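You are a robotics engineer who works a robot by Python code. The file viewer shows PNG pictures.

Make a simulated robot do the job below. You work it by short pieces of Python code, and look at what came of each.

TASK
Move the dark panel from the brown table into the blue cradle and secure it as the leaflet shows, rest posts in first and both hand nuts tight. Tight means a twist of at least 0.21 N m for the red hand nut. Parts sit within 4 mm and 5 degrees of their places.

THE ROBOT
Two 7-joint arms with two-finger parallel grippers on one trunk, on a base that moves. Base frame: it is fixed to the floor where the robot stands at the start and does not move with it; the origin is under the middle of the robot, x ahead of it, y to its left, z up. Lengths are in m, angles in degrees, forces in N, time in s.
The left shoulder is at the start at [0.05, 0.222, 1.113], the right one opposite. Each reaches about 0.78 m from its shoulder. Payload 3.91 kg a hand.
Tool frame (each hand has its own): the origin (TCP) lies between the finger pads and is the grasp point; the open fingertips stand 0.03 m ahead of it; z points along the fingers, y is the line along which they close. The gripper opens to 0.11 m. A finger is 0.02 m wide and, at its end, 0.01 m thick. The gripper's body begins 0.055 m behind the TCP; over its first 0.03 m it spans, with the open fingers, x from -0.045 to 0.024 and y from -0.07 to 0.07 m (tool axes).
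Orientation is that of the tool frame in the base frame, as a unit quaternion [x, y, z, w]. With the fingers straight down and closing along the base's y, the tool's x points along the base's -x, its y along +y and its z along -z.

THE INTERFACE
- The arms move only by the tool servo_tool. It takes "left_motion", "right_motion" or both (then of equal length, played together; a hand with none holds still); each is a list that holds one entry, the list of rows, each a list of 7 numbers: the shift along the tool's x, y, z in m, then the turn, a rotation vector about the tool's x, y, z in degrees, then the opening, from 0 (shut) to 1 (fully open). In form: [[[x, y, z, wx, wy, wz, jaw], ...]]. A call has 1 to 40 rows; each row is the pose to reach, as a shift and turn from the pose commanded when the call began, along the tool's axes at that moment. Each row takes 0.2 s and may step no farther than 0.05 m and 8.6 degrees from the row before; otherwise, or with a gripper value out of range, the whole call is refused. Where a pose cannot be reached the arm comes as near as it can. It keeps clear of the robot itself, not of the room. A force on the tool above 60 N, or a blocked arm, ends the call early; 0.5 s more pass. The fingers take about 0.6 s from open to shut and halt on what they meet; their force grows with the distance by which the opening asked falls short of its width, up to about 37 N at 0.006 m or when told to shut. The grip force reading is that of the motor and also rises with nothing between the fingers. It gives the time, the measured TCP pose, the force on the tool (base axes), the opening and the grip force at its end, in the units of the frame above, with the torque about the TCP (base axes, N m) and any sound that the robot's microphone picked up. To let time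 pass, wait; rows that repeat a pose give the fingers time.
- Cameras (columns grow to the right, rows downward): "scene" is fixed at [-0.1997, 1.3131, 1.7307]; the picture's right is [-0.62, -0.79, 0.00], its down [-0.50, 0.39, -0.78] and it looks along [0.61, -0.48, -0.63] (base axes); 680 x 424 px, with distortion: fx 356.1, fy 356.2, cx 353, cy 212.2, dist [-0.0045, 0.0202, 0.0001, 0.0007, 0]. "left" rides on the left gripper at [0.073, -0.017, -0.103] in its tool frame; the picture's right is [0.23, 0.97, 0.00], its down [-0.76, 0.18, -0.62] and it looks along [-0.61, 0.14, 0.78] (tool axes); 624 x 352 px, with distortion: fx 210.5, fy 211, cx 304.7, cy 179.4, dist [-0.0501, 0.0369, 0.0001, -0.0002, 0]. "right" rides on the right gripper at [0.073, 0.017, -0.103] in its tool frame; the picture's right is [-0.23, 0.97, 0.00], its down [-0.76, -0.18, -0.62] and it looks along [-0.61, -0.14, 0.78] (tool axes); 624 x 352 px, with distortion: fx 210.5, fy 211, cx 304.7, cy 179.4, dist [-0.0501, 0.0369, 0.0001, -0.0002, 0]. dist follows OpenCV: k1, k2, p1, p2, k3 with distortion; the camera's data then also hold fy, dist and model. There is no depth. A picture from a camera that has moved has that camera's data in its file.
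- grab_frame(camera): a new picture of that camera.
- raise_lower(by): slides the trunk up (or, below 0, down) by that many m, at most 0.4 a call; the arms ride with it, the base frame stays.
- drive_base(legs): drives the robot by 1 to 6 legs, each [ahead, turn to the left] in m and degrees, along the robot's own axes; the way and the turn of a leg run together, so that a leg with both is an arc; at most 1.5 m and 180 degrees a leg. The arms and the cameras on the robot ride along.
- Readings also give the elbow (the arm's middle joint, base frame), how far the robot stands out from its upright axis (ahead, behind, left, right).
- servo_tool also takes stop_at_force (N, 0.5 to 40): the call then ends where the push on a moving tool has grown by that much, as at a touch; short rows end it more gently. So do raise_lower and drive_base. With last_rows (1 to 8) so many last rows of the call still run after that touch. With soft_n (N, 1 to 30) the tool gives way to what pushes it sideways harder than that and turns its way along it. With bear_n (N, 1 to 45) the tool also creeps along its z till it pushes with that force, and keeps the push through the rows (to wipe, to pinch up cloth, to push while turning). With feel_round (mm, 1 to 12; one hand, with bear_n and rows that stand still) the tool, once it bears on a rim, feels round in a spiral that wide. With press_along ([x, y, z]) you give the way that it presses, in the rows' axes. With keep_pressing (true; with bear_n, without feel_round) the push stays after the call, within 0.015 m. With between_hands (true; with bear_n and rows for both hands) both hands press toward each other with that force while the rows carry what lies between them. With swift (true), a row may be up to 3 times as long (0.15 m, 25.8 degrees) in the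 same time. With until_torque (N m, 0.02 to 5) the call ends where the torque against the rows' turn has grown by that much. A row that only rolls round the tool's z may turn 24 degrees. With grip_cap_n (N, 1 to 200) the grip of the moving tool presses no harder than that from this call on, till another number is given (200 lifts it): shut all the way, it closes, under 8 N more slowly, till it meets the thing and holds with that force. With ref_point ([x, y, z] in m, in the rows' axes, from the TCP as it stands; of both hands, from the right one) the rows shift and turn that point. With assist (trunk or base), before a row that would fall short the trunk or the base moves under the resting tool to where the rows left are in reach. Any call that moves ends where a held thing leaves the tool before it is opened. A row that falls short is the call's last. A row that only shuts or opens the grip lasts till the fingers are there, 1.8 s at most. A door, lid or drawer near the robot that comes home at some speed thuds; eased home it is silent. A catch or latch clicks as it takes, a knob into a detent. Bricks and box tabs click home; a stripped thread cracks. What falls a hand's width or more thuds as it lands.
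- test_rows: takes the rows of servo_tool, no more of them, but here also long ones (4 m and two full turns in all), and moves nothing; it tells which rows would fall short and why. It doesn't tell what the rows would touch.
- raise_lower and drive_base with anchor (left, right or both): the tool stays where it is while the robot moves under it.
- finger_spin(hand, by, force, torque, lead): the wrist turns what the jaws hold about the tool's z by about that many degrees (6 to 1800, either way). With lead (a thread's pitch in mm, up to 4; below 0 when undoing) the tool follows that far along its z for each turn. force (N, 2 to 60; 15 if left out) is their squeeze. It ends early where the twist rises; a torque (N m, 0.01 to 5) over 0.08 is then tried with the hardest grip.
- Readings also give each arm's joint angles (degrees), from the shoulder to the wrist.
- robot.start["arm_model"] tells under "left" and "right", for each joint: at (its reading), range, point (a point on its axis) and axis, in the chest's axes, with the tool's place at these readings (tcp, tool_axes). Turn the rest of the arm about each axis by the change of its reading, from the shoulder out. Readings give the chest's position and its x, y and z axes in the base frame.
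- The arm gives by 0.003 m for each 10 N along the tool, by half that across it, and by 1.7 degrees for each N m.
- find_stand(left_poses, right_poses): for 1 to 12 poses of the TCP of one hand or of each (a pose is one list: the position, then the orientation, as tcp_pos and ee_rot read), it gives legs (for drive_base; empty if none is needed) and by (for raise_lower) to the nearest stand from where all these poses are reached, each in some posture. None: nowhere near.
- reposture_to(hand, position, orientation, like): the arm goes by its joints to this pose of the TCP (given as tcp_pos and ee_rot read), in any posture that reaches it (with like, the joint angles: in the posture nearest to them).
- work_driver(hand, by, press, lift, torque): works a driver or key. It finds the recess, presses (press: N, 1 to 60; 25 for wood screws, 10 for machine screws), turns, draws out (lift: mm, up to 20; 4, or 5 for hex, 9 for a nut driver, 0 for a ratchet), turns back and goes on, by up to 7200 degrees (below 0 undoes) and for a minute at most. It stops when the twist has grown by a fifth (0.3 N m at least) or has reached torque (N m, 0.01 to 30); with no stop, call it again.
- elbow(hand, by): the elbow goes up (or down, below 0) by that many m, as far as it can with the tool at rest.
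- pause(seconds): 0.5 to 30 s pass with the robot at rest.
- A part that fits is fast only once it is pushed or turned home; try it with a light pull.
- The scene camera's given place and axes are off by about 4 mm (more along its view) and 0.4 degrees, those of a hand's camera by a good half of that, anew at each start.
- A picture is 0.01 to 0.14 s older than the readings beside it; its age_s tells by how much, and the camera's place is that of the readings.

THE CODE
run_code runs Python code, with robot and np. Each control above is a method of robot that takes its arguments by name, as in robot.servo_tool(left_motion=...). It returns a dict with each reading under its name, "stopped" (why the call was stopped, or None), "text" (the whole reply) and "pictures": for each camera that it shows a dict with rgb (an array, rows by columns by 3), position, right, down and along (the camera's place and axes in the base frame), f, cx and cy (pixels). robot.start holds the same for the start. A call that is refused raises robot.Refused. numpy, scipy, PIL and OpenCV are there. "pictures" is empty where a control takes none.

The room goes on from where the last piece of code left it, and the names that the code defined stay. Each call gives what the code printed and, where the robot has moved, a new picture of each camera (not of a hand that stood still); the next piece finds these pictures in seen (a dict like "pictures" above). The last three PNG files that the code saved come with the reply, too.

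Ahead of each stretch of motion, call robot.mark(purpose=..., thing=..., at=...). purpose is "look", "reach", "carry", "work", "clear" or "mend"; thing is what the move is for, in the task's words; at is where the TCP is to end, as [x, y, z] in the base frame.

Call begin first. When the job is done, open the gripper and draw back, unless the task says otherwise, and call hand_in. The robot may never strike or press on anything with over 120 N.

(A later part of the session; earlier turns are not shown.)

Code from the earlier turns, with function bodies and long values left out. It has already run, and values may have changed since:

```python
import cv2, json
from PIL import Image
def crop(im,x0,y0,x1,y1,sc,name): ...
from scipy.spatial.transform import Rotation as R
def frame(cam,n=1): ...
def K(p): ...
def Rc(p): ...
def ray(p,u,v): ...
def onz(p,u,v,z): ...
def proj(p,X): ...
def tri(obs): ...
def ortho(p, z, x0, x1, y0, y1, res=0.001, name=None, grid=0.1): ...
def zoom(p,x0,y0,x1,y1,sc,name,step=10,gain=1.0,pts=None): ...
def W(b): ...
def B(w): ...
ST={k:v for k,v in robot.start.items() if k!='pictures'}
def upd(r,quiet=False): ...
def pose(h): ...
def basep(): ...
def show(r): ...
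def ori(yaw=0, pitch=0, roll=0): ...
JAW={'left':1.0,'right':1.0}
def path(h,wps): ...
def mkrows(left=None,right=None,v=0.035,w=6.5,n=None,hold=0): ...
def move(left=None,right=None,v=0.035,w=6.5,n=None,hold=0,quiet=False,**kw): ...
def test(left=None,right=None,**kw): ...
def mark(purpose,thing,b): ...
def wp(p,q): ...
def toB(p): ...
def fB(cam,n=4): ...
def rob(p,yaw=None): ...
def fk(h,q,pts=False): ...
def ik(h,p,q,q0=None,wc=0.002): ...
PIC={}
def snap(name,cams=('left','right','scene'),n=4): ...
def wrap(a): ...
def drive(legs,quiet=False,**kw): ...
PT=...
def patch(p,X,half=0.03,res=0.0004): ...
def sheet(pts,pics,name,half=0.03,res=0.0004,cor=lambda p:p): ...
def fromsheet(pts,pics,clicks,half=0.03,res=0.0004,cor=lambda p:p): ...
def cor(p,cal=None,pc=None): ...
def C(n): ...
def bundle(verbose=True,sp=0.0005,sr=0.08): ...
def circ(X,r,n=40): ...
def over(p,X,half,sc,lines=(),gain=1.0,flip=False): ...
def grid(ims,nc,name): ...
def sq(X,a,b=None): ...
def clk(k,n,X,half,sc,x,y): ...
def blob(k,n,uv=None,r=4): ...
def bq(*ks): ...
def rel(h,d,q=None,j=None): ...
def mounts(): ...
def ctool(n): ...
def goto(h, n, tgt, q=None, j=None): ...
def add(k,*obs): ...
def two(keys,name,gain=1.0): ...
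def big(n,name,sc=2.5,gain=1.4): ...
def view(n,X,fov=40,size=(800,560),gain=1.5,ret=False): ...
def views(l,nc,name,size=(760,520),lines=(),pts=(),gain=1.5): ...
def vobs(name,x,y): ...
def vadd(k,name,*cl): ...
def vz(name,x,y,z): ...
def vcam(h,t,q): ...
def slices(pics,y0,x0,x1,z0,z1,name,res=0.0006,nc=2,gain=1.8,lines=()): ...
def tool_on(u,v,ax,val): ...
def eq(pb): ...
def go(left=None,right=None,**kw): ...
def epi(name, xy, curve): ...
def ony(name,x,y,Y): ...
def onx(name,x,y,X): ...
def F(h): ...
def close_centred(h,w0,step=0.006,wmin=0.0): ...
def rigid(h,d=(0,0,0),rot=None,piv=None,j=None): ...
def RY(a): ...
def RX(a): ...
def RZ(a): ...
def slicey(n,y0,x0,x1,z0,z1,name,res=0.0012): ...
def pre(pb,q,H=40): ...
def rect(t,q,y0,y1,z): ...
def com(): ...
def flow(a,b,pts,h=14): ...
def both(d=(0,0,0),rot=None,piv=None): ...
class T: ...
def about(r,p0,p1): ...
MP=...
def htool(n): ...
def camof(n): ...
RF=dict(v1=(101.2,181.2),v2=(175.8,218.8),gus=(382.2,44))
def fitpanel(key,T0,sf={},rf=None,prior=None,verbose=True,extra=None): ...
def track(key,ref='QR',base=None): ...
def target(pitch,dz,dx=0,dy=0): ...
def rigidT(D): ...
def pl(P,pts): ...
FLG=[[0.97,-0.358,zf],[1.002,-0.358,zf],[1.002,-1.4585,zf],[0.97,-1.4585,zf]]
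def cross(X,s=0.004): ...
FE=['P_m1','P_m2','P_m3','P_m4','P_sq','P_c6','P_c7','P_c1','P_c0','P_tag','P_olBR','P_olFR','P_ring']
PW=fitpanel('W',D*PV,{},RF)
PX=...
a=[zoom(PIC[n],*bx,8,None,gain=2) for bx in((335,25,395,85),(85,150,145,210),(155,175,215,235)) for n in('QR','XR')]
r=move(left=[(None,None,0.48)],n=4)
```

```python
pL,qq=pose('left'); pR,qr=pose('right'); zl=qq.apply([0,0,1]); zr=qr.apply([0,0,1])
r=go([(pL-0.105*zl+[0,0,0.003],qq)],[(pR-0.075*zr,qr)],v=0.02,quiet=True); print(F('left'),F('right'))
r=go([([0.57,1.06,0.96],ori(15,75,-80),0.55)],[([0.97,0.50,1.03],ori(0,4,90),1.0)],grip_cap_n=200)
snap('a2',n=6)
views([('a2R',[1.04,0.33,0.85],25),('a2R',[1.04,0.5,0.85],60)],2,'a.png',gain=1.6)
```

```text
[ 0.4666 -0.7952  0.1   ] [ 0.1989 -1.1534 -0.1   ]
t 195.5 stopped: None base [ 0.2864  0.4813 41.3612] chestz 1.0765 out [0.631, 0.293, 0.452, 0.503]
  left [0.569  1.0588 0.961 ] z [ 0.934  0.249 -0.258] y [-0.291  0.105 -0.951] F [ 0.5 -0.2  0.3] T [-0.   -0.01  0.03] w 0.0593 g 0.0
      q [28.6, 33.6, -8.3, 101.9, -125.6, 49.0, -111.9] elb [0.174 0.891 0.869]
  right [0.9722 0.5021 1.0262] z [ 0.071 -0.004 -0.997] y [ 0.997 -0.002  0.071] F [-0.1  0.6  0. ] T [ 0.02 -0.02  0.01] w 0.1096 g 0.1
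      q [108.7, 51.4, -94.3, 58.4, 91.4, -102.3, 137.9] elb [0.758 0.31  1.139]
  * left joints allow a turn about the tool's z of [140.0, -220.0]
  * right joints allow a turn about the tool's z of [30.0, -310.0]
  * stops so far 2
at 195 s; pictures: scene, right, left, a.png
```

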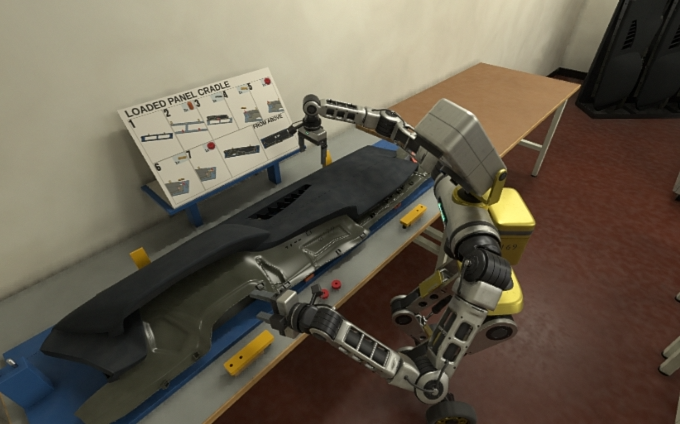

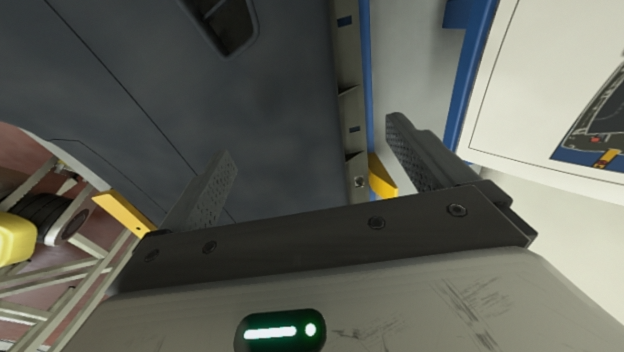

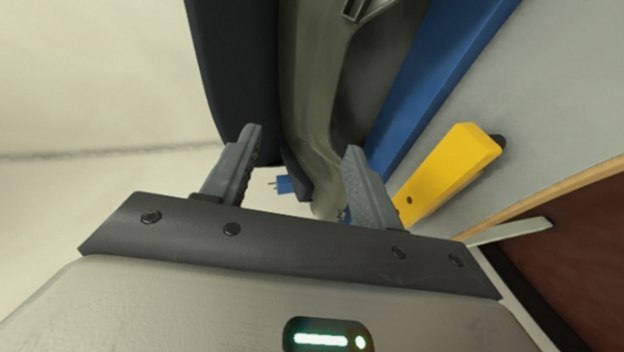

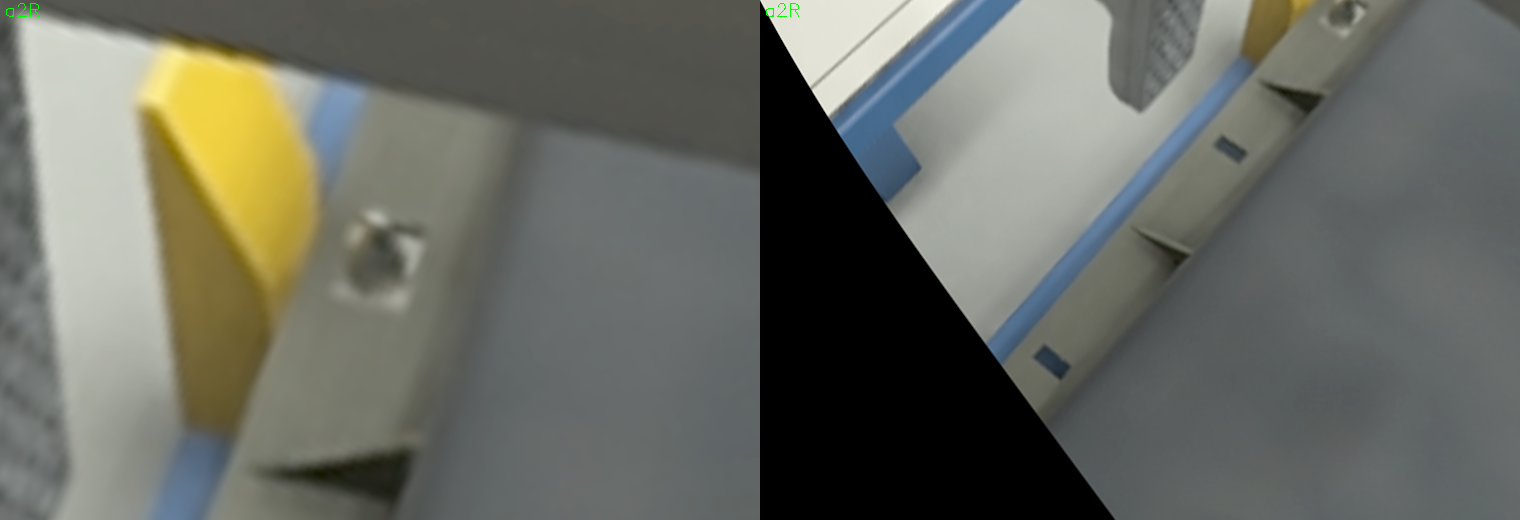

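```python
PF=target(-3.2,0.0)
views([('a2S',[1.0,1.25,0.86],16),('a2S',[0.72,0.75,0.89],16),('a2S',[0.78,0.08,0.88],12),('a2R',[1.04,0.42,0.85],45)],2,'a.png',lines=[pl(PF,FLG)]+[cross(PF(PT[k])) for k in FE]+[cross(PF(MP[k])) for k in('hR','s1259','s1128')],gain=1.6)
views([('UR',[1.15,0.50,1.04],60),('a2R',[1.15,0.50,1.04],60),('TR',[1.15,0.50,1.04],50),('a2L',[0.58,1.12,0.81],50)],2,'b.png',gain=1.0)
a=ortho(C('nL'),0.823,0.53,0.63,1.02,1.24,0.0002,grid=0.02); b=ortho(C('dR'),0.823,0.53,0.63,0.24,0.46,0.0002,grid=0.02)
grid([a[:500,:1100],b[:500,:1100]],1,'c.png')
```

```text
at 195 s; pictures: a.png, b.png, c.png
```

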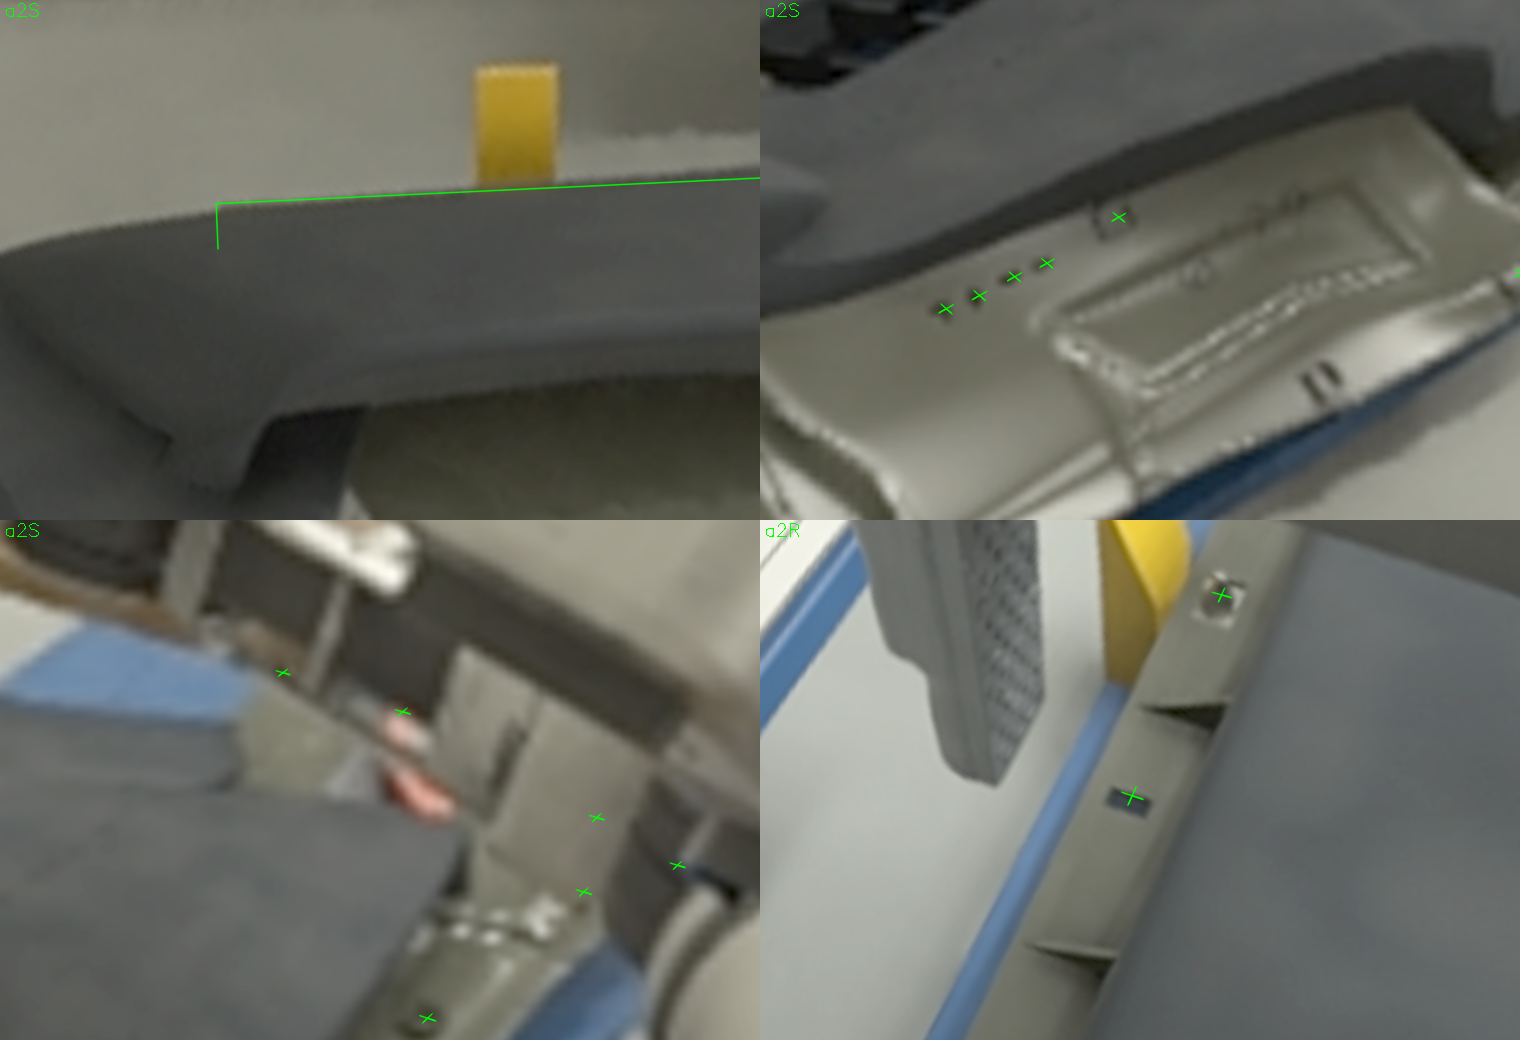

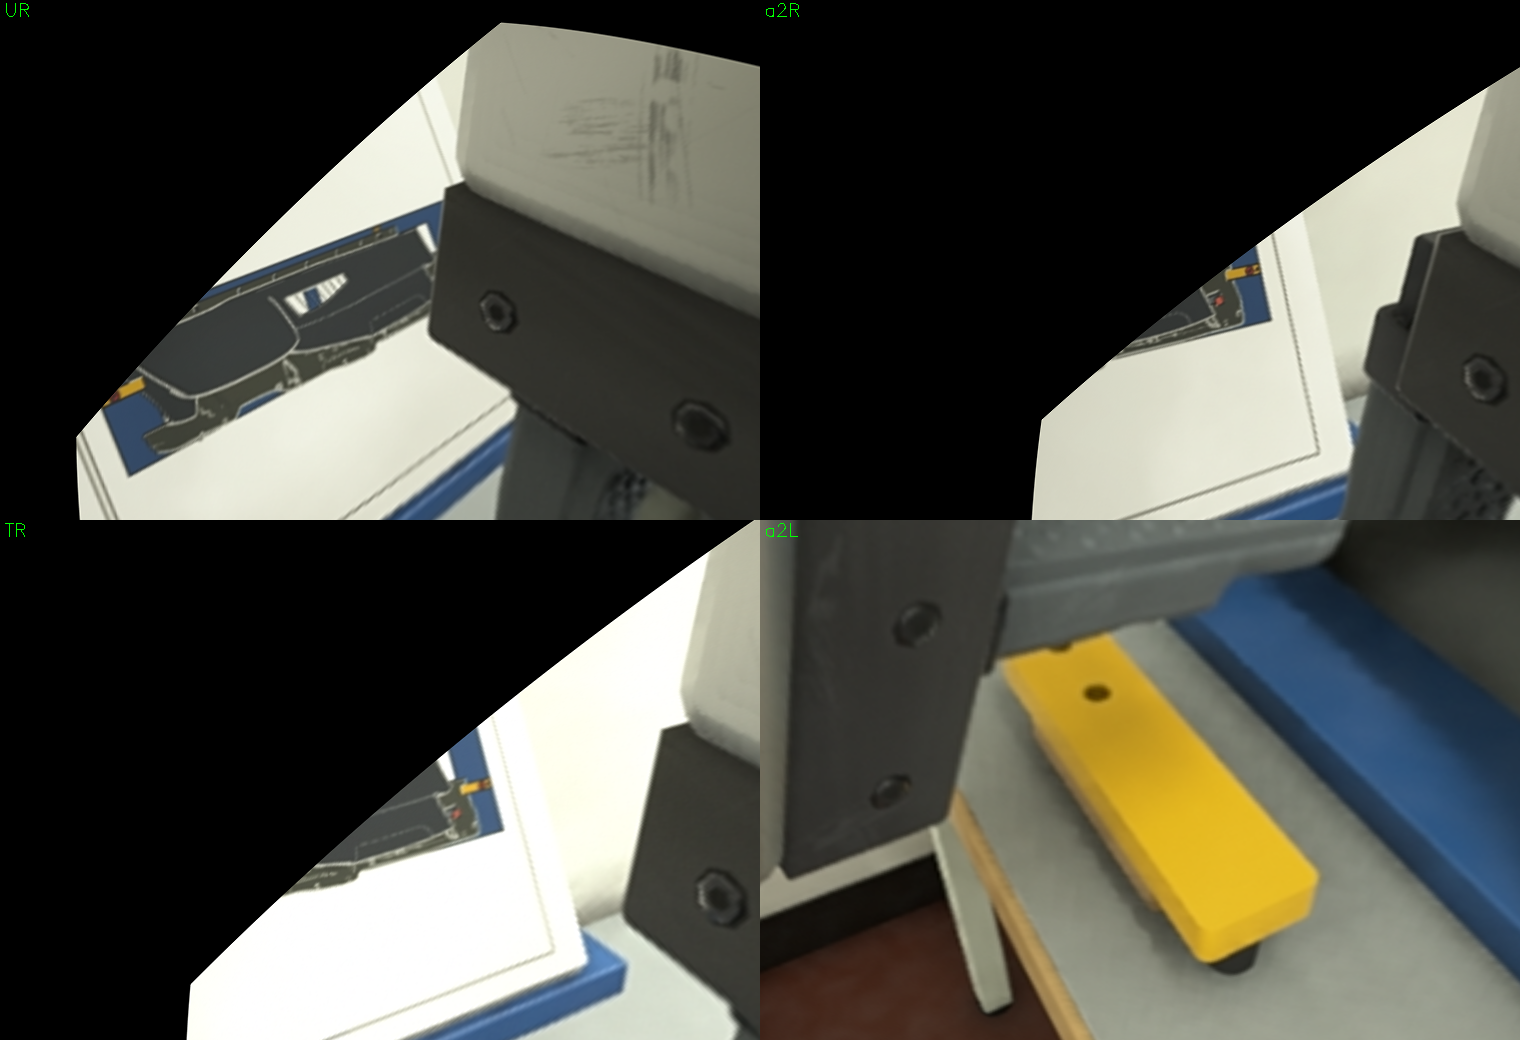

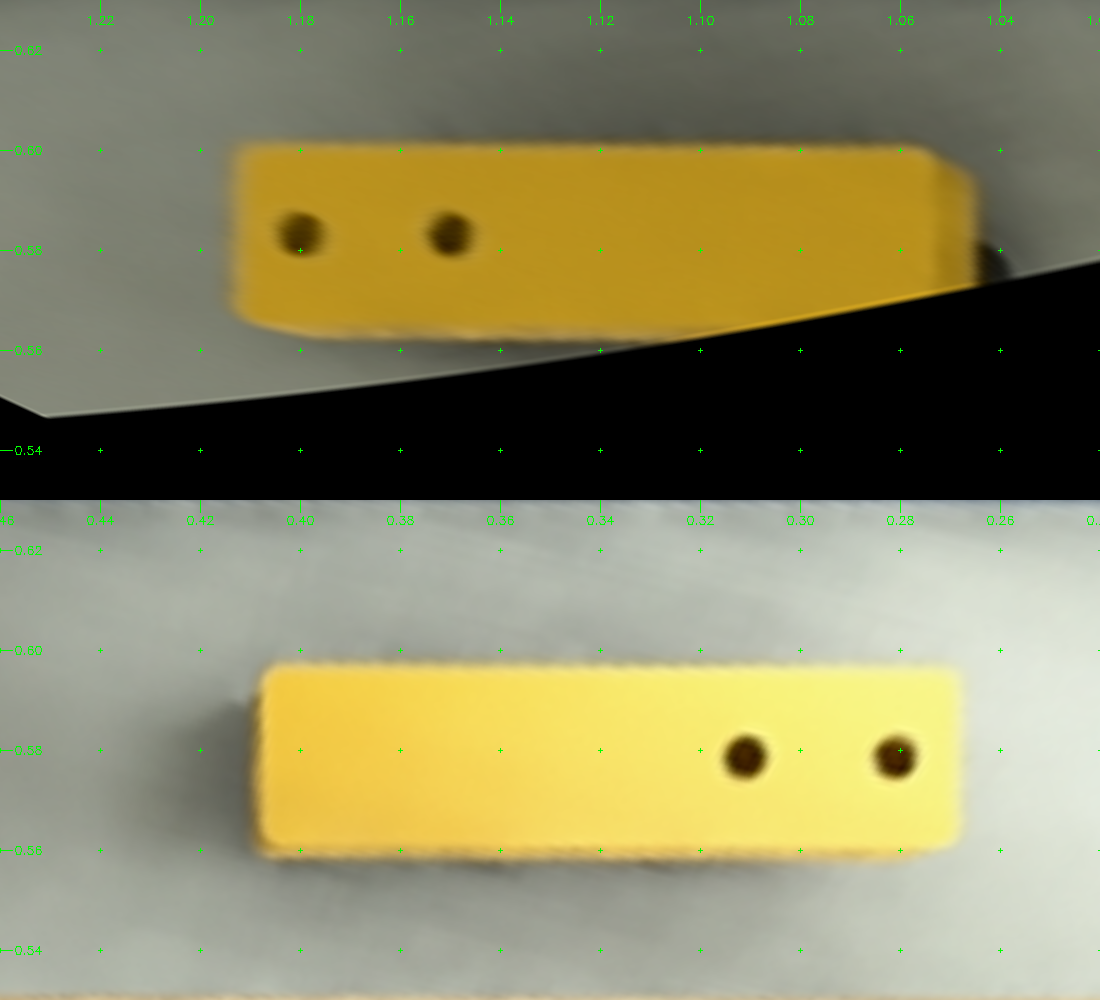

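```python
def ikat(h,stand,pb,q,x0,cz=1.22):
    rr=RZ(-stand[2]); x,e,a=ik(h,rr.apply(np.array(pb)-[stand[0],stand[1],cz]),rr*q,x0)
    print('  ',np.round(pb,3),x.round(),round(e,4),round(a,1),'elb',(RZ(stand[2]).apply(fk(h,x,True)[3])+[stand[0],stand[1],cz]).round(2)); return x
for stand in((0.27,1.12,-30),(0.26,1.14,-35)):
    print(stand); x=[90,40,-100,110,90,-80,10]
    for pb,q in(([0.583,1.12,0.96],ori(0,0,90)),([0.583,1.12,0.838],ori(0,0,90)),([0.62,1.35,1.02],ori(0,0,90)),([0.8925,1.488,1.0],ori(0,0,90)),([0.8925,1.488,0.947],ori(0,0,90)),([0.581,0.843,0.9],ori(0,0,90)),([0.581,0.843,0.815],ori(0,0,90)),([0.8925,1.518,0.965],ori(0,0,90))):
        x=ikat('left',stand,pb,q,x)
for stand in((0.27,0.42,30),):
    print(stand); x=[90,40,-100,110,90,-80,-20]
    for pb,q in(([0.579,0.34,0.96],ori(0,0,-90)),([0.579,0.34,0.838],ori(0,0,-90)),([0.62,0.1,1.0],ori(0,0,-90)),([0.84,-0.031,0.98],ori(0,0,-90)),([0.84,-0.031,0.925],ori(0,0,-90)),([0.578,0.788,0.9],ori(0,0,-90)),([0.578,0.788,0.815],ori(0,0,-90)),([0.84,-0.061,0.945],ori(0,0,-90))):
        x=ikat('right',stand,pb,q,x)
```

```text
(0.27, 1.12, -30)
   [0.583 1.12  0.96 ] [  82.   51. -100.  139.   74.  -83.   30.] 0.0 0.0 elb [0.71 1.38 1.19]
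   [0.583 1.12  0.838] [ 52.  49. -93. 126.  50. -80.  22.] 0.0 0.0 elb [0.67 1.39 1.09]
   [0.62 1.35 1.02] [ 52. 121. -67. 144.  95. -70. -34.] 0.0072 1.9 elb [0.47 1.57 1.31]
   [0.892 1.488 1.   ] [ 63.  86. -66.  67.  89. -86. -79.] 0.0 0.0 elb [0.61 1.52 1.21]
   [0.892 1.488 0.947] [ 51.  83. -62.  65.  91. -78. -80.] 0.0 0.0 elb [0.61 1.52 1.19]
   [0.581 0.843 0.9  ] [ 75.  -2. -96.  75.  76. -81.  19.] 0.0 0.0 elb [0.66 1.12 1.14]
   [0.581 0.843 0.815] [ 60.  -5. -92.  64.  62. -78.  12.] 0.0 0.0 elb [0.62 1.12 1.07]
   [0.892 1.518 0.965] [ 52.  85. -61.  61.  91. -81. -85.] 0.0 0.0 elb [0.61 1.52 1.2 ]
(0.26, 1.14, -35)
   [0.583 1.12  0.96 ] [ 81.  54. -99. 139.  74. -83.  31.] 0.0 0.0 elb [0.71 1.37 1.19]
   [0.583 1.12  0.838] [ 51.  51. -91. 126.  51. -80.  24.] 0.0 0.0 elb [0.68 1.38 1.09]
   [0.62 1.35 1.02] [ 56. 124. -71. 144.  96. -70. -33.] 0.0101 2.7 elb [0.48 1.57 1.31]
   [0.892 1.488 1.   ] [  5.  96. -20.  69. 102. -78. -78.] 0.0 0.0 elb [0.61 1.53 1.25]
   [0.892 1.488 0.947] [ 25.  89. -41.  67.  96. -75. -78.] 0.0 0.0 elb [0.62 1.53 1.21]
   [0.581 0.843 0.9  ] [ 75.   1. -95.  74.  77. -81.  19.] 0.0 0.0 elb [0.66 1.12 1.14]
   [0.581 0.843 0.815] [ 61.  -2. -91.  62.  64. -77.  12.] 0.0 0.0 elb [0.62 1.12 1.08]
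   [0.892 1.518 0.965] [ 19.  92. -36.  63. 100. -76. -84.] 0.0 0.0 elb [0.61 1.53 1.22]
(0.27, 0.42, 30)
   [0.579 0.34  0.96 ] [  79.   70. -100.  144.   75.  -82.   15.] 0.0156 4.1 elb [0.66 0.08 1.19]
   [0.579 0.34  0.838] [ 34.  66. -80. 135.  44. -77.  13.] 0.0 0.0 elb [0.63 0.07 1.1 ]
   [0.62 0.1  1.  ] [ 58. 134. -84. 137.  92. -62. -56.] 0.0 0.0 elb [ 0.4  -0.03  1.32]
   [ 0.84  -0.031  0.98 ] [ 38.  99. -60.  69. 105. -73. -90.] 0.0 0.0 elb [ 0.56 -0.01  1.25]
   [ 0.84  -0.031  0.925] [ 33.  95. -63.  66. 107. -65. -92.] 0.0 0.0 elb [ 0.58 -0.    1.23]
   [0.578 0.788 0.9  ] [ 72. -23. -90.  39.  74. -81.   4.] 0.004 1.1 elb [0.58 0.5  1.14]
   [0.578 0.788 0.815] [ 61. -23. -90.  34.  65. -71.   0.] 0.0146 3.7 elb [0.56 0.49 1.09]
   [ 0.84  -0.061  0.945] [ 38.  95. -65.  60. 108. -69. -98.] 0.0 0.0 elb [ 0.57 -0.01  1.23]
at 195 s; pictures: none, as the robot has not moved
```

```python
SL=np.array([0.26,1.13,-25.])
def fromstand(st,pb,q):
    b=basep(); rr=RZ(b[2]-st[2]); return (rr.apply(np.array(pb)-[st[0],st[1],0])+[b[0],b[1],0],rr*q)
mark('reach','left clamp bar',[0.583,1.12,0.96])
r=upd(robot.raise_lower(by=0.14),True)
hd=basep()[2]
r=go(right=[(rob([0.30,-0.38,1.09]),ori(hd-45),0.6)],v=0.04,w=7.5)
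b=basep(); d=SL[:2]-b[:2]; ang=np.degrees(np.arctan2(d[1],d[0]))
r=drive([[0,ang-b[2]]],True)
pb,q=fromstand(SL,[0.583,1.12,0.97],ori(0,0,90))
x=ikat('left',basep(),pb,q,[80,45,-100,130,75,-83,20],ST['chest position'][2]); t=wp(pb,q)
try:
    upd(robot.reposture_to(hand='left',position=t[:3],orientation=t[3:],like=[float(v) for v in x]))
except robot.Refused as ex: print('refused',ex)
```

```text
t 201.1 stopped: None base [ 0.2858  0.481  41.3612] chestz 1.2172 out [0.631, 0.293, 0.451, 0.582]
  left [0.5699 1.0593 1.1021] z [ 0.934  0.249 -0.258] y [-0.291  0.105 -0.951] F [ 0.1  0.6 -0.4] T [-0.   -0.02  0.02] w 0.0593 g 0.0
      q [28.7, 33.5, -8.4, 101.8, -125.6, 49.0, -111.9] elb [0.171 0.895 1.006]
  right [0.7643 0.3943 1.0906] z [ 0.003  0.008 -1.   ] y [0.062 0.998 0.008] F [ 0.5 -0.4 -0.1] T [ 0.02 -0.02 -0.01] w 0.0651 g 0.1
      q [104.6, 92.8, -90.3, 125.6, 97.8, -101.6, 78.5] elb [0.67  0.128 1.217]
  * right joints allow a turn about the tool's z of [90.0, -250.0]
  * stops so far 2
drive None [ 0.2859  0.4811 91.4425] [0.1924, 0.5285, 101.3]
   [0.151 0.775 0.97 ] [  88.   43. -101.  133.   80.  -82.   25.] 0.0 0.0 elb [-0.13  0.75  1.21]
t 208.9 stopped: None base [ 0.2857  0.481  91.4594] chestz 1.2167 out [0.359, 0.293, 0.477, 0.581]
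  left [0.151  0.7742 0.9701] z [ 0.004  0.003 -1.   ] y [-0.441  0.898  0.001] F [-0.  -0.7 -0.1] T [ 0.03 -0.02  0.03] w 0.0593 g 0.0
      q [86.1, 43.8, -99.1, 133.1, 79.7, -83.3, 25.0] elb [-0.135  0.748  1.197]
  right [0.657  0.7918 1.0893] z [-0.003  0.003 -1.   ] y [-0.724  0.69   0.004] F [-0.6 -0.3 -0.2] T [-0.02 -0.02 -0.02] w 0.0651 g 0.1
      q [104.4, 92.5, -90.1, 125.3, 97.9, -101.7, 78.7] elb [0.804 0.552 1.215]
  * stops so far 2
at 209 s; pictures: scene, right, left
```

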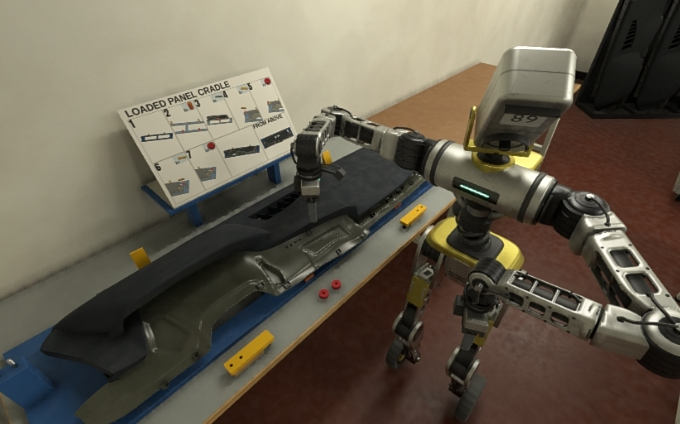

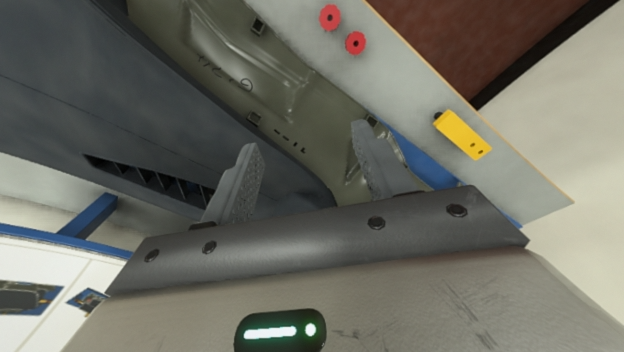

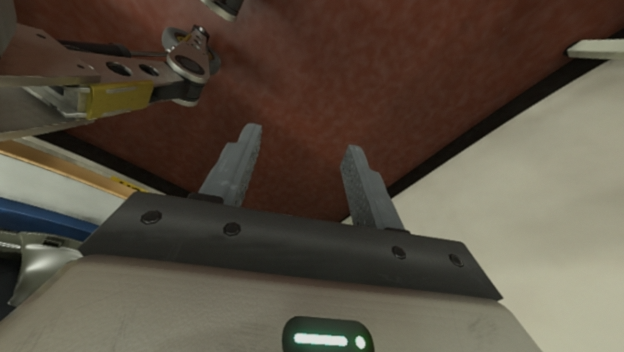

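```python
r=drive([[0.64,0]],True)
if not r['stopped']:
    snap('b2',('right',)); r=drive([[0,-25-basep()[2]]]); snap('c2')
    ortho(C('c2L'),0.823,0.53,0.63,1.02,1.24,0.0002,'a.png',grid=0.02)
```

```text
drive None [ 0.2744  1.1137 90.5189] [0.0716, 1.1443, 100.5]
t 217.8 stopped: None base [  0.2745   1.1137 -21.5965] chestz 1.2158 out [0.359, 0.293, 0.476, 0.581]
  left [0.5988 1.1216 0.9697] z [ 0.001 -0.004 -1.   ] y [0.998 0.057 0.001] F [ 0.3 -0.5  1.6] T [-0.05  0.01  0.  ] w 0.0593 g 0.0
      q [86.0, 43.7, -99.0, 133.0, 79.7, -83.3, 25.0] elb [0.684 1.396 1.197]
  right [0.4162 0.647  1.0906] z [ 0.004  0.002 -1.   ] y [0.917 0.399 0.004] F [-0.8  0.  -0.1] T [ 0.01 -0.03  0.01] w 0.0651 g 0.1
      q [104.3, 92.4, -90.0, 125.3, 97.9, -101.7, 78.7] elb [0.135 0.605 1.22 ]
  * stops so far 2
at 218 s; pictures: scene, right, left, a.png
```

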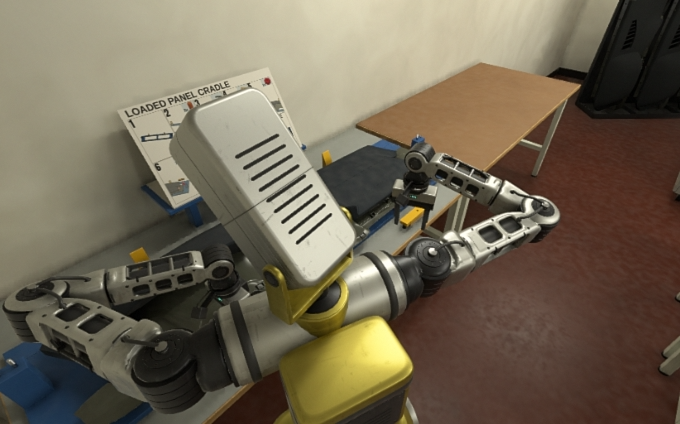

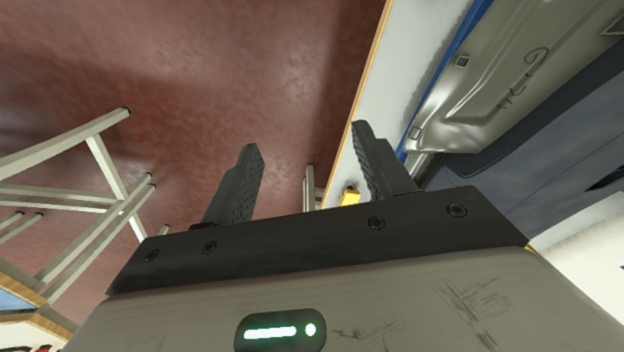

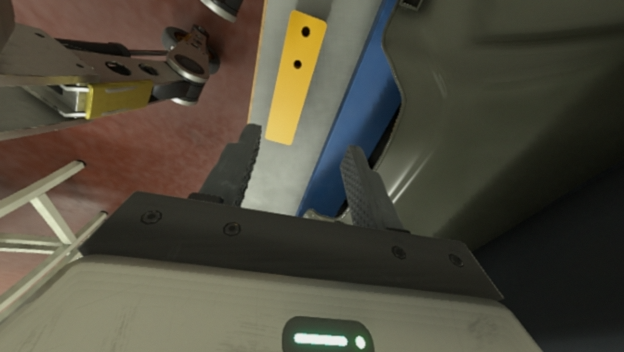

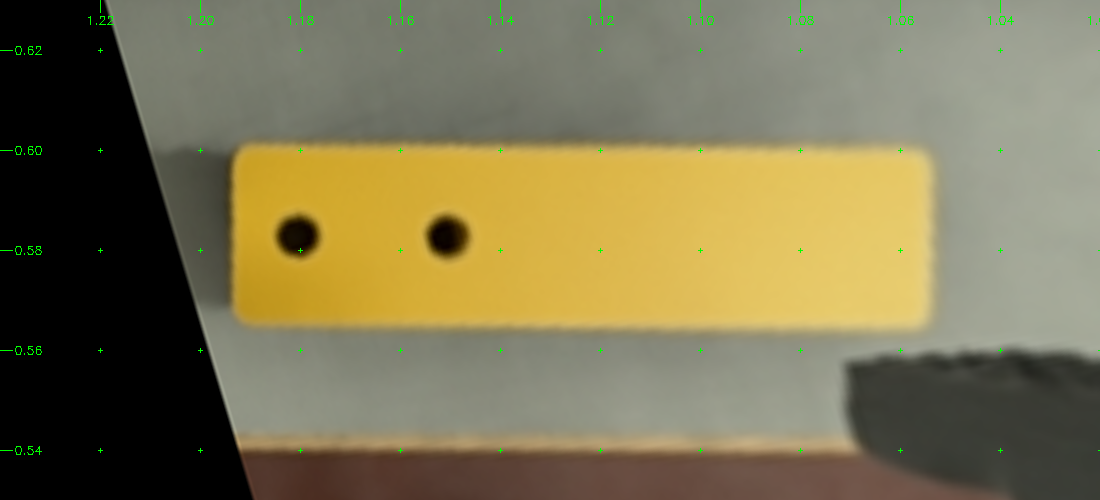

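```python
qB=ori(-0.4,0,90)
mark('reach','left clamp bar',[0.5826,1.118,0.839])
r=go([([0.5835,1.118,0.885],qB,0.52),([0.5826,1.118,0.839],qB,0.52)],v=0.025,quiet=True); print(pose('left')[0],F('left'))
r=move([(None,None,0)],n=1,quiet=True); print(ST['left_gripper_width'],F('left'))
snap('d2',('left',))
SLd=np.array([0.8925,1.518,0.951])
mark('carry','left clamp bar',[0.8925,1.4853,0.948])
r=go([([0.585,1.122,0.90],qB),([0.63,1.20,0.965],qB),([0.70,1.37,0.995],qB),([0.80,1.455,1.0],qB),([0.86,1.46,1.0],qB)],v=0.035)
snap('e2',('left',))
views([('e2L',[0.8925,1.53,0.93],40),('d2L',[0.583,1.16,0.823],50)],2,'a.png',pts=['studL','studLb'],gain=1.3)
```

```text
[0.5802 1.1177 0.8393] [-0.4567  0.2854 -0.8   ]
0.035 [ 0.0729 -0.7244  0.3   ]
t 224.8 stopped: None base [  0.2744   1.1137 -21.5965] chestz 1.2155 out [0.481, 0.293, 0.626, 0.581]
  left [0.8628 1.4575 1.0017] z [-0.002 -0.001 -1.   ] y [ 1.    -0.007 -0.002] F [-0.   0.3 -1. ] T [-0.01  0.02 -0.05] w 0.035 g 36.5
      q [94.4, 77.4, -100.1, 75.8, 92.4, -84.6, -70.5] elb [0.586 1.538 1.218]
  right [0.4161 0.647  1.0906] z [ 0.004  0.002 -1.   ] y [0.917 0.399 0.004] F [0.4 0.2 0.4] T [0.01 0.02 0.01] w 0.0651 g 0.1
      q [107.2, 92.4, -92.8, 125.3, 97.9, -101.9, 78.7] elb [0.136 0.608 1.219]
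  * left joints allow a turn about the tool's z of [100.0, -240.0]
  * stops so far 2
at 225 s; pictures: scene, left, a.png
```

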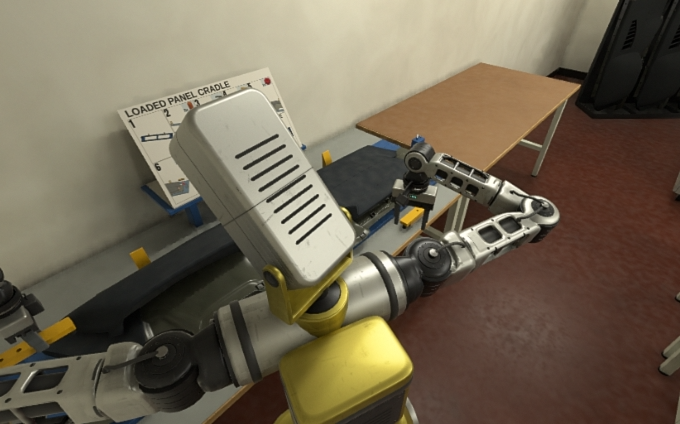

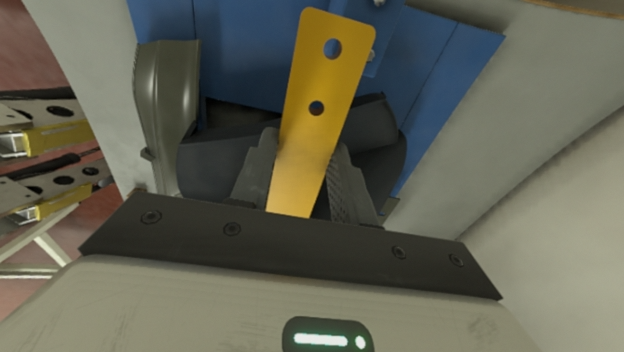

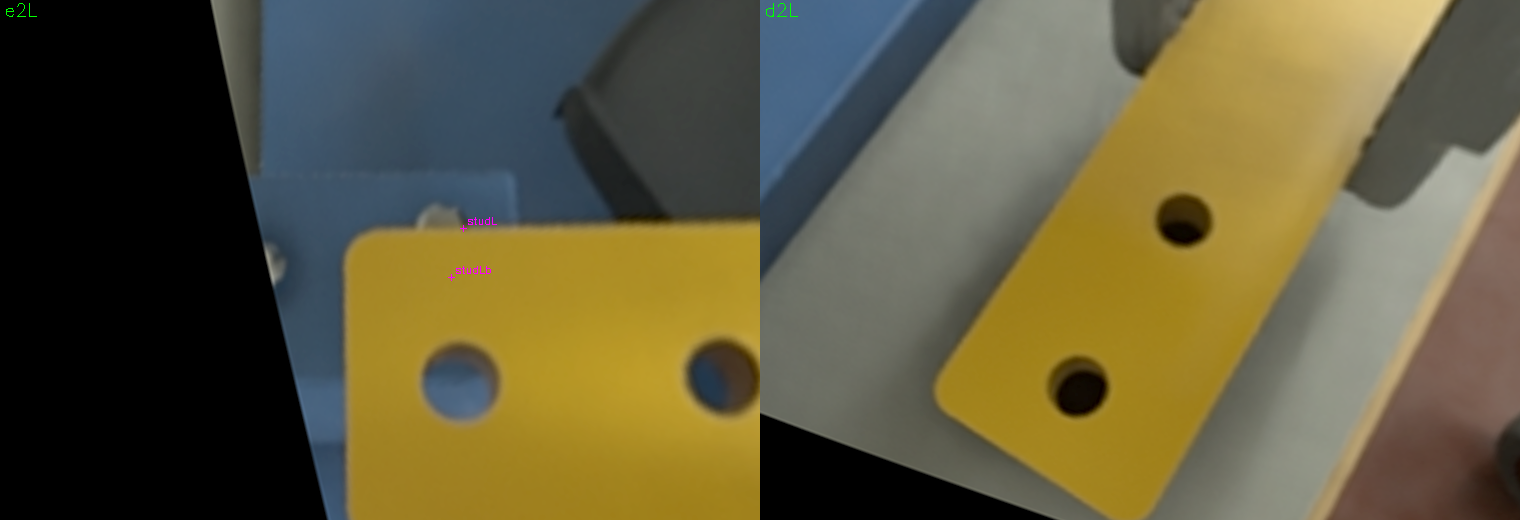

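```python
print(pose('left'), pose('right'), basep())
```

```text
(array([0.8628, 1.4575, 1.0017]), Rotation.from_matrix(array([[ 0.0067,  1.    , -0.0015],
                            [ 1.    , -0.0067, -0.0013],
                            [-0.0013, -0.0015, -1.    ]]))) (array([0.4161, 0.647 , 1.0906]), Rotation.from_matrix(array([[-0.3986,  0.9171,  0.004 ],
                            [ 0.9171,  0.3986,  0.0019],
                            [ 0.0001,  0.0045, -1.    ]]))) [  0.2744   1.1137 -21.5965]
at 225 s; pictures: none, as the robot has not moved
```

```python
print(list(PIC.keys()))
print({k:np.round(v,4) for k,v in PT.items()})
im=cv2.resize(PIC['e2L']['rgb'],None,fx=2.5,fy=2.5,interpolation=cv2.INTER_CUBIC)
Image.fromarray(im).save('b.png')
```

```text
['aL', 'aR', 'aS', 'bL', 'bR', 'bS', 'cL', 'cR', 'cS', 'dL', 'dR', 'dS', '0L', '0R', '0S', 'eL', 'fL', 'gL', 'hL', 'iL', 'jL', 'kL', 'kR', 'kS', 'lR', 'mR', 'nL', 'nR', 'nS', 'oL', 'oR', 'oS', 'pL', 'pR', 'pS', 'qL', 'qR', 'qS', 'rL', 'rR', 'rS', 'sL', 'sR', 'sS', 'tL', 'tR', 'tS', 'uL', 'uR', 'vL', 'wL', 'wR', 'xL', 'xR', 'xS', 'yL', 'yR', 'zL', 'zR', 'AL', 'BL', 'BR', 'CL', 'CR', 'DL', 'DR', 'DS', 'EL', 'ER', 'FR', 'GL', 'GR', 'GS', 'HL', 'HR', 'IR', 'JL', 'JR', 'JS', 'KL', 'KR', 'KS', 'LL', 'LR', 'LS', 'ML', 'MR', 'MS', 'NR', 'OL', 'OR', 'OS', 'PL', 'PR', 'PS', 'QL', 'QR', 'QS', 'RL', 'RR', 'RS', 'SL', 'SR', 'SS', 'TL', 'TR', 'UL', 'UR', 'US', 'VL', 'VR', 'VS', 'WL', 'WR', 'WS', 'XL', 'XR', 'XS', 'YL', 'YR', 'YS', 'ZL', 'ZR', 'ZS', 'a2L', 'a2R', 'a2S', 'b2R', 'c2L', 'c2R', 'c2S', 'd2L', 'e2L']
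{'p1': array([0.5812, 0.6629, 0.8137]), 'p2': array([0.5842, 0.5122, 0.813 ]), 's1': array([0.67  , 0.8352, 0.8216]), 's2': array([0.6834, 0.3193, 0.8125]), 'n1': array([0.5814, 0.8419, 0.7999]), 'n2': array([0.5783, 0.7874, 0.7995]), 'bR1': array([0.5785, 0.2805, 0.822 ]), 'bR2': array([0.5786, 0.3108, 0.822 ]), 'bL1': array([0.5819, 1.1801, 0.8246]), 'bL2': array([0.582 , 1.1502, 0.8242]), 'pinL': array([1.0421, 1.1774, 0.8658]), 'gL_tr': array([1.0838, 1.1573, 0.9073]), 'gL_tl': array([1.0824, 1.1968, 0.9083]), 'blkL_fr_bot': array([1.0266, 1.1553, 0.8025]), 'blkL_br_top': array([1.0573, 1.1554, 0.8475]), 'gR_tl': array([1.0821, 0.349 , 0.9062]), 'gR_tr': array([1.0822, 0.3065, 0.905 ]), 'pinR': array([1.0409, 0.3286, 0.8636]), 'mid_br': array([1.0574, 0.7262, 0.8457]), 'mid_bl': array([1.0569, 0.7704, 0.8466]), 'mid_fl': array([1.0207, 0.77  , 0.85  ]), 'mid_flb': array([1.0268, 0.7698, 0.7999]), 'studR': array([ 0.8394, -0.0609,  0.9288]), 'dowR': array([ 0.8388, -0.0897,  0.911 ]), 'towR_fl': array([ 0.8309, -0.0606,  0.8912]), 'towR_fr': array([ 0.8242, -0.1094,  0.8946]), 'towR_flb': array([ 0.8377, -0.0716,  0.7836]), 'restR': array([0.7134, 0.0334, 0.8311]), 'P_padFR': array([ 0.6664, -1.5785,  0.8627]), 'P_padBR': array([ 0.917 , -1.5525,  0.858 ]), 'P_wing': array([ 0.8051, -1.609 ,  0.8517]), 'P_olBR': array([ 0.8255, -1.675 ,  0.8389]), 'P_olFR': array([ 0.6095, -1.6838,  0.8031]), 'P_c1': array([ 0.6307, -1.4837,  0.8244]), 'P_c0': array([ 0.6235, -1.6131,  0.8214]), 'P_ring': array([ 0.6462, -1.6677,  0.8247]), 'P_tag': array([ 0.7238, -1.6141,  0.8818]), 'P_c6': array([ 0.6223, -1.2099,  0.8257]), 'P_c7': array([ 0.5812, -1.1012,  0.8178]), 'P_notch': array([ 0.8024, -1.5904,  0.8248]), 'P_tip': array([ 0.685 , -0.2019,  0.8097]), 'P_BLbot': array([ 0.8947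, -0.208 ,  0.8104]), 'P_BLtop': array([ 0.9259, -0.2308,  0.8514]), 'P_cL1': array([ 0.6018, -0.4592,  0.8211]), 'P_cL0': array([ 0.5974, -0.368 ,  0.812 ]), 'P_m1': array([ 0.6901, -0.8435,  0.8707]), 'P_m2': array([ 0.6861, -0.8588,  0.8725]), 'P_m3': array([ 0.6852, -0.8775,  0.8732]), 'P_m4': array([ 0.6823, -0.8934,  0.874 ]), 'P_sq': array([ 0.6791, -0.9318,  0.8818]), 'P_vFR': array([ 0.8708, -1.1251,  0.8776]), 'P_vBR': array([ 0.9027, -1.1153,  0.8682]), 'P_vFL': array([ 0.8285, -0.8737,  0.8838]), 'P_vBL': array([ 0.8947, -0.8426,  0.8715]), 'P_hoodR': array([ 0.7165, -0.8063,  0.9316]), 'P_step': array([ 0.6414, -1.1185,  0.9123]), 'P_stepb': array([ 0.6544, -1.0914,  0.8766]), 'pinRb': array([1.0396, 0.3282, 0.8463]), 'pinLb': array([1.0424, 1.1773, 0.8481]), 'studL': array([0.8917, 1.5173, 0.9509]), 'studLb': array([0.8913, 1.5173, 0.9213]), 'towL_fr': array([0.8731, 1.5017, 0.9199]), 'towL_br': array([0.9101, 1.5009, 0.9191]), 'P_flL': array([ 1.0029, -0.3574,  0.8011]), 'P_hL': array([ 0.9867, -0.5082,  0.8025]), 'P_hR': array([ 0.9862, -1.3581,  0.8025]), 'P_flR': array([ 1.0017, -1.4576,  0.8025]), 'P_tag2': array([ 0.7163, -1.5833,  0.882 ]), 'P_tag3': array([ 0.6933, -1.6206,  0.8467]), 'P_skR': array([ 0.8281, -1.675 ,  0.8079]), 'P_olM': array([ 0.7579, -1.6744,  0.8428]), 'P_skM': array([ 0.7608, -1.6731,  0.8081]), 'P_skF': array([ 0.6739, -1.6843,  0.8139])}
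at 225 s; pictures: b.png
```

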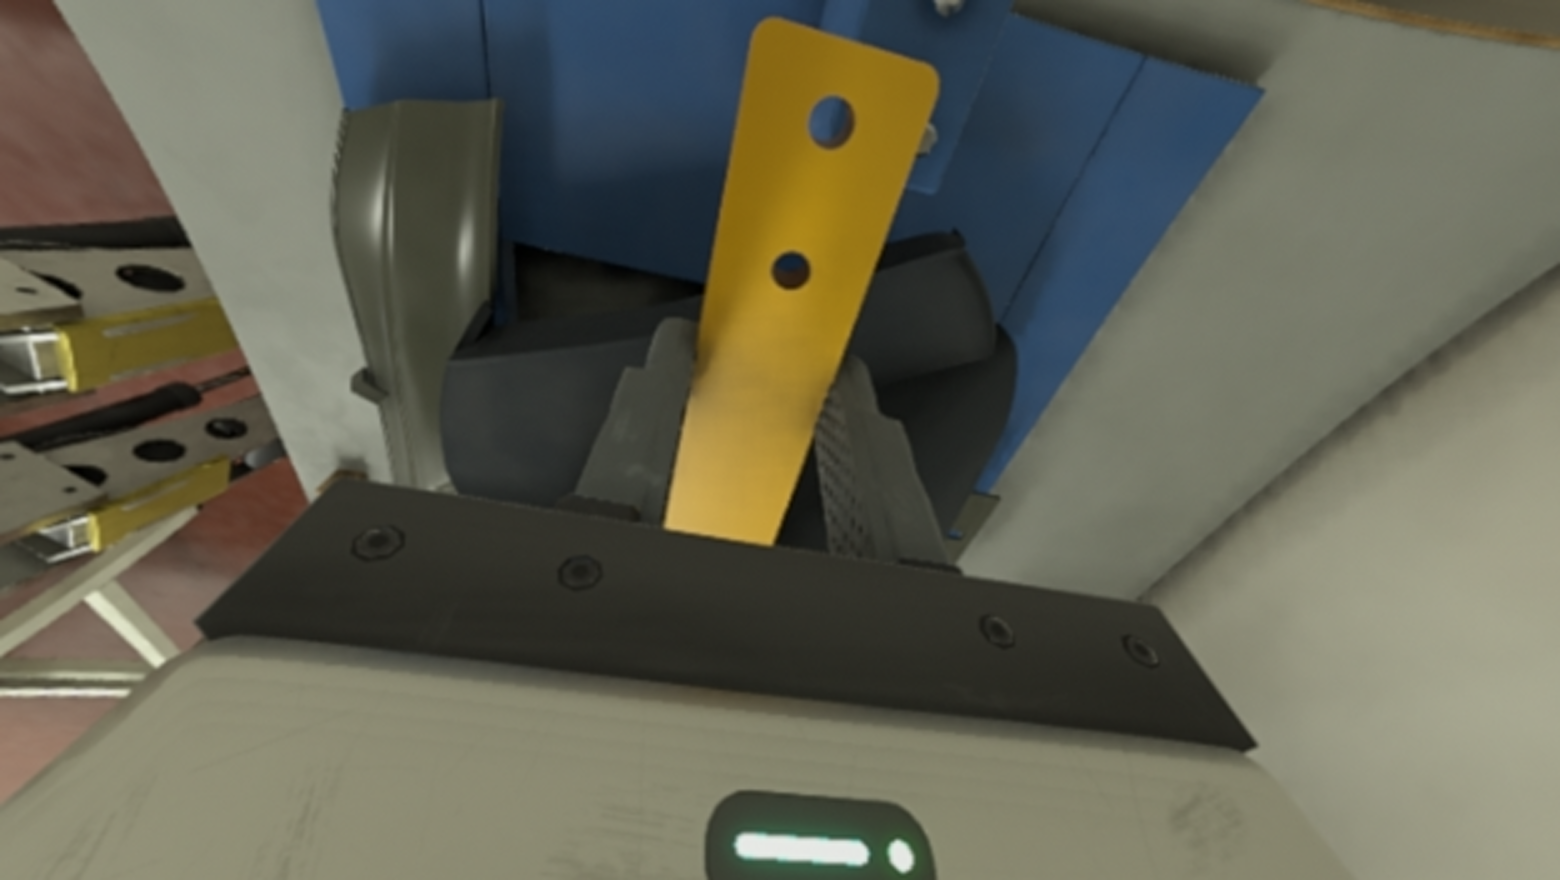

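```python
mark('carry','left clamp bar',(0.893,1.489,0.948))
go(left=[((0.893,1.489,0.987),qB,0)],v=0.02)
snap('f2',('left',))
im=cv2.resize(PIC['f2L']['rgb'][0:200,200:440],None,fx=5,fy=5,interpolation=cv2.INTER_CUBIC)
Image.fromarray(im).save('b.png')
print(ctool('f2L')[0],pose('left')[0])
```

```text
t 225.8 stopped: None base [  0.2744   1.1137 -21.6021] chestz 1.2155 out [0.497, 0.293, 0.666, 0.581]
  left [0.893  1.4892 0.9854] z [ 0.006  0.005 -1.   ] y [ 1.    -0.017  0.006] F [-0.5 -0.6 -0.4] T [-0.02 -0.02  0.04] w 0.035 g 36.9
      q [90.6, 72.0, -99.7, 60.6, 94.4, -81.9, -81.0] elb [0.61  1.52  1.213]
  right [0.4161 0.647  1.0906] z [ 0.004  0.002 -1.   ] y [0.917 0.399 0.004] F [-0.4  0.4 -0.5] T [-0.01  0.01  0.02] w 0.0651 g 0.1
      q [107.2, 92.4, -92.8, 125.3, 97.9, -101.9, 78.7] elb [0.136 0.608 1.219]
  * left joints allow a turn about the tool's z of [90.0, -250.0]
  * stops so far 2
[0.8934 1.4884 0.9846] [0.893  1.4892 0.9854]
at 226 s; pictures: scene, left, b.png
```

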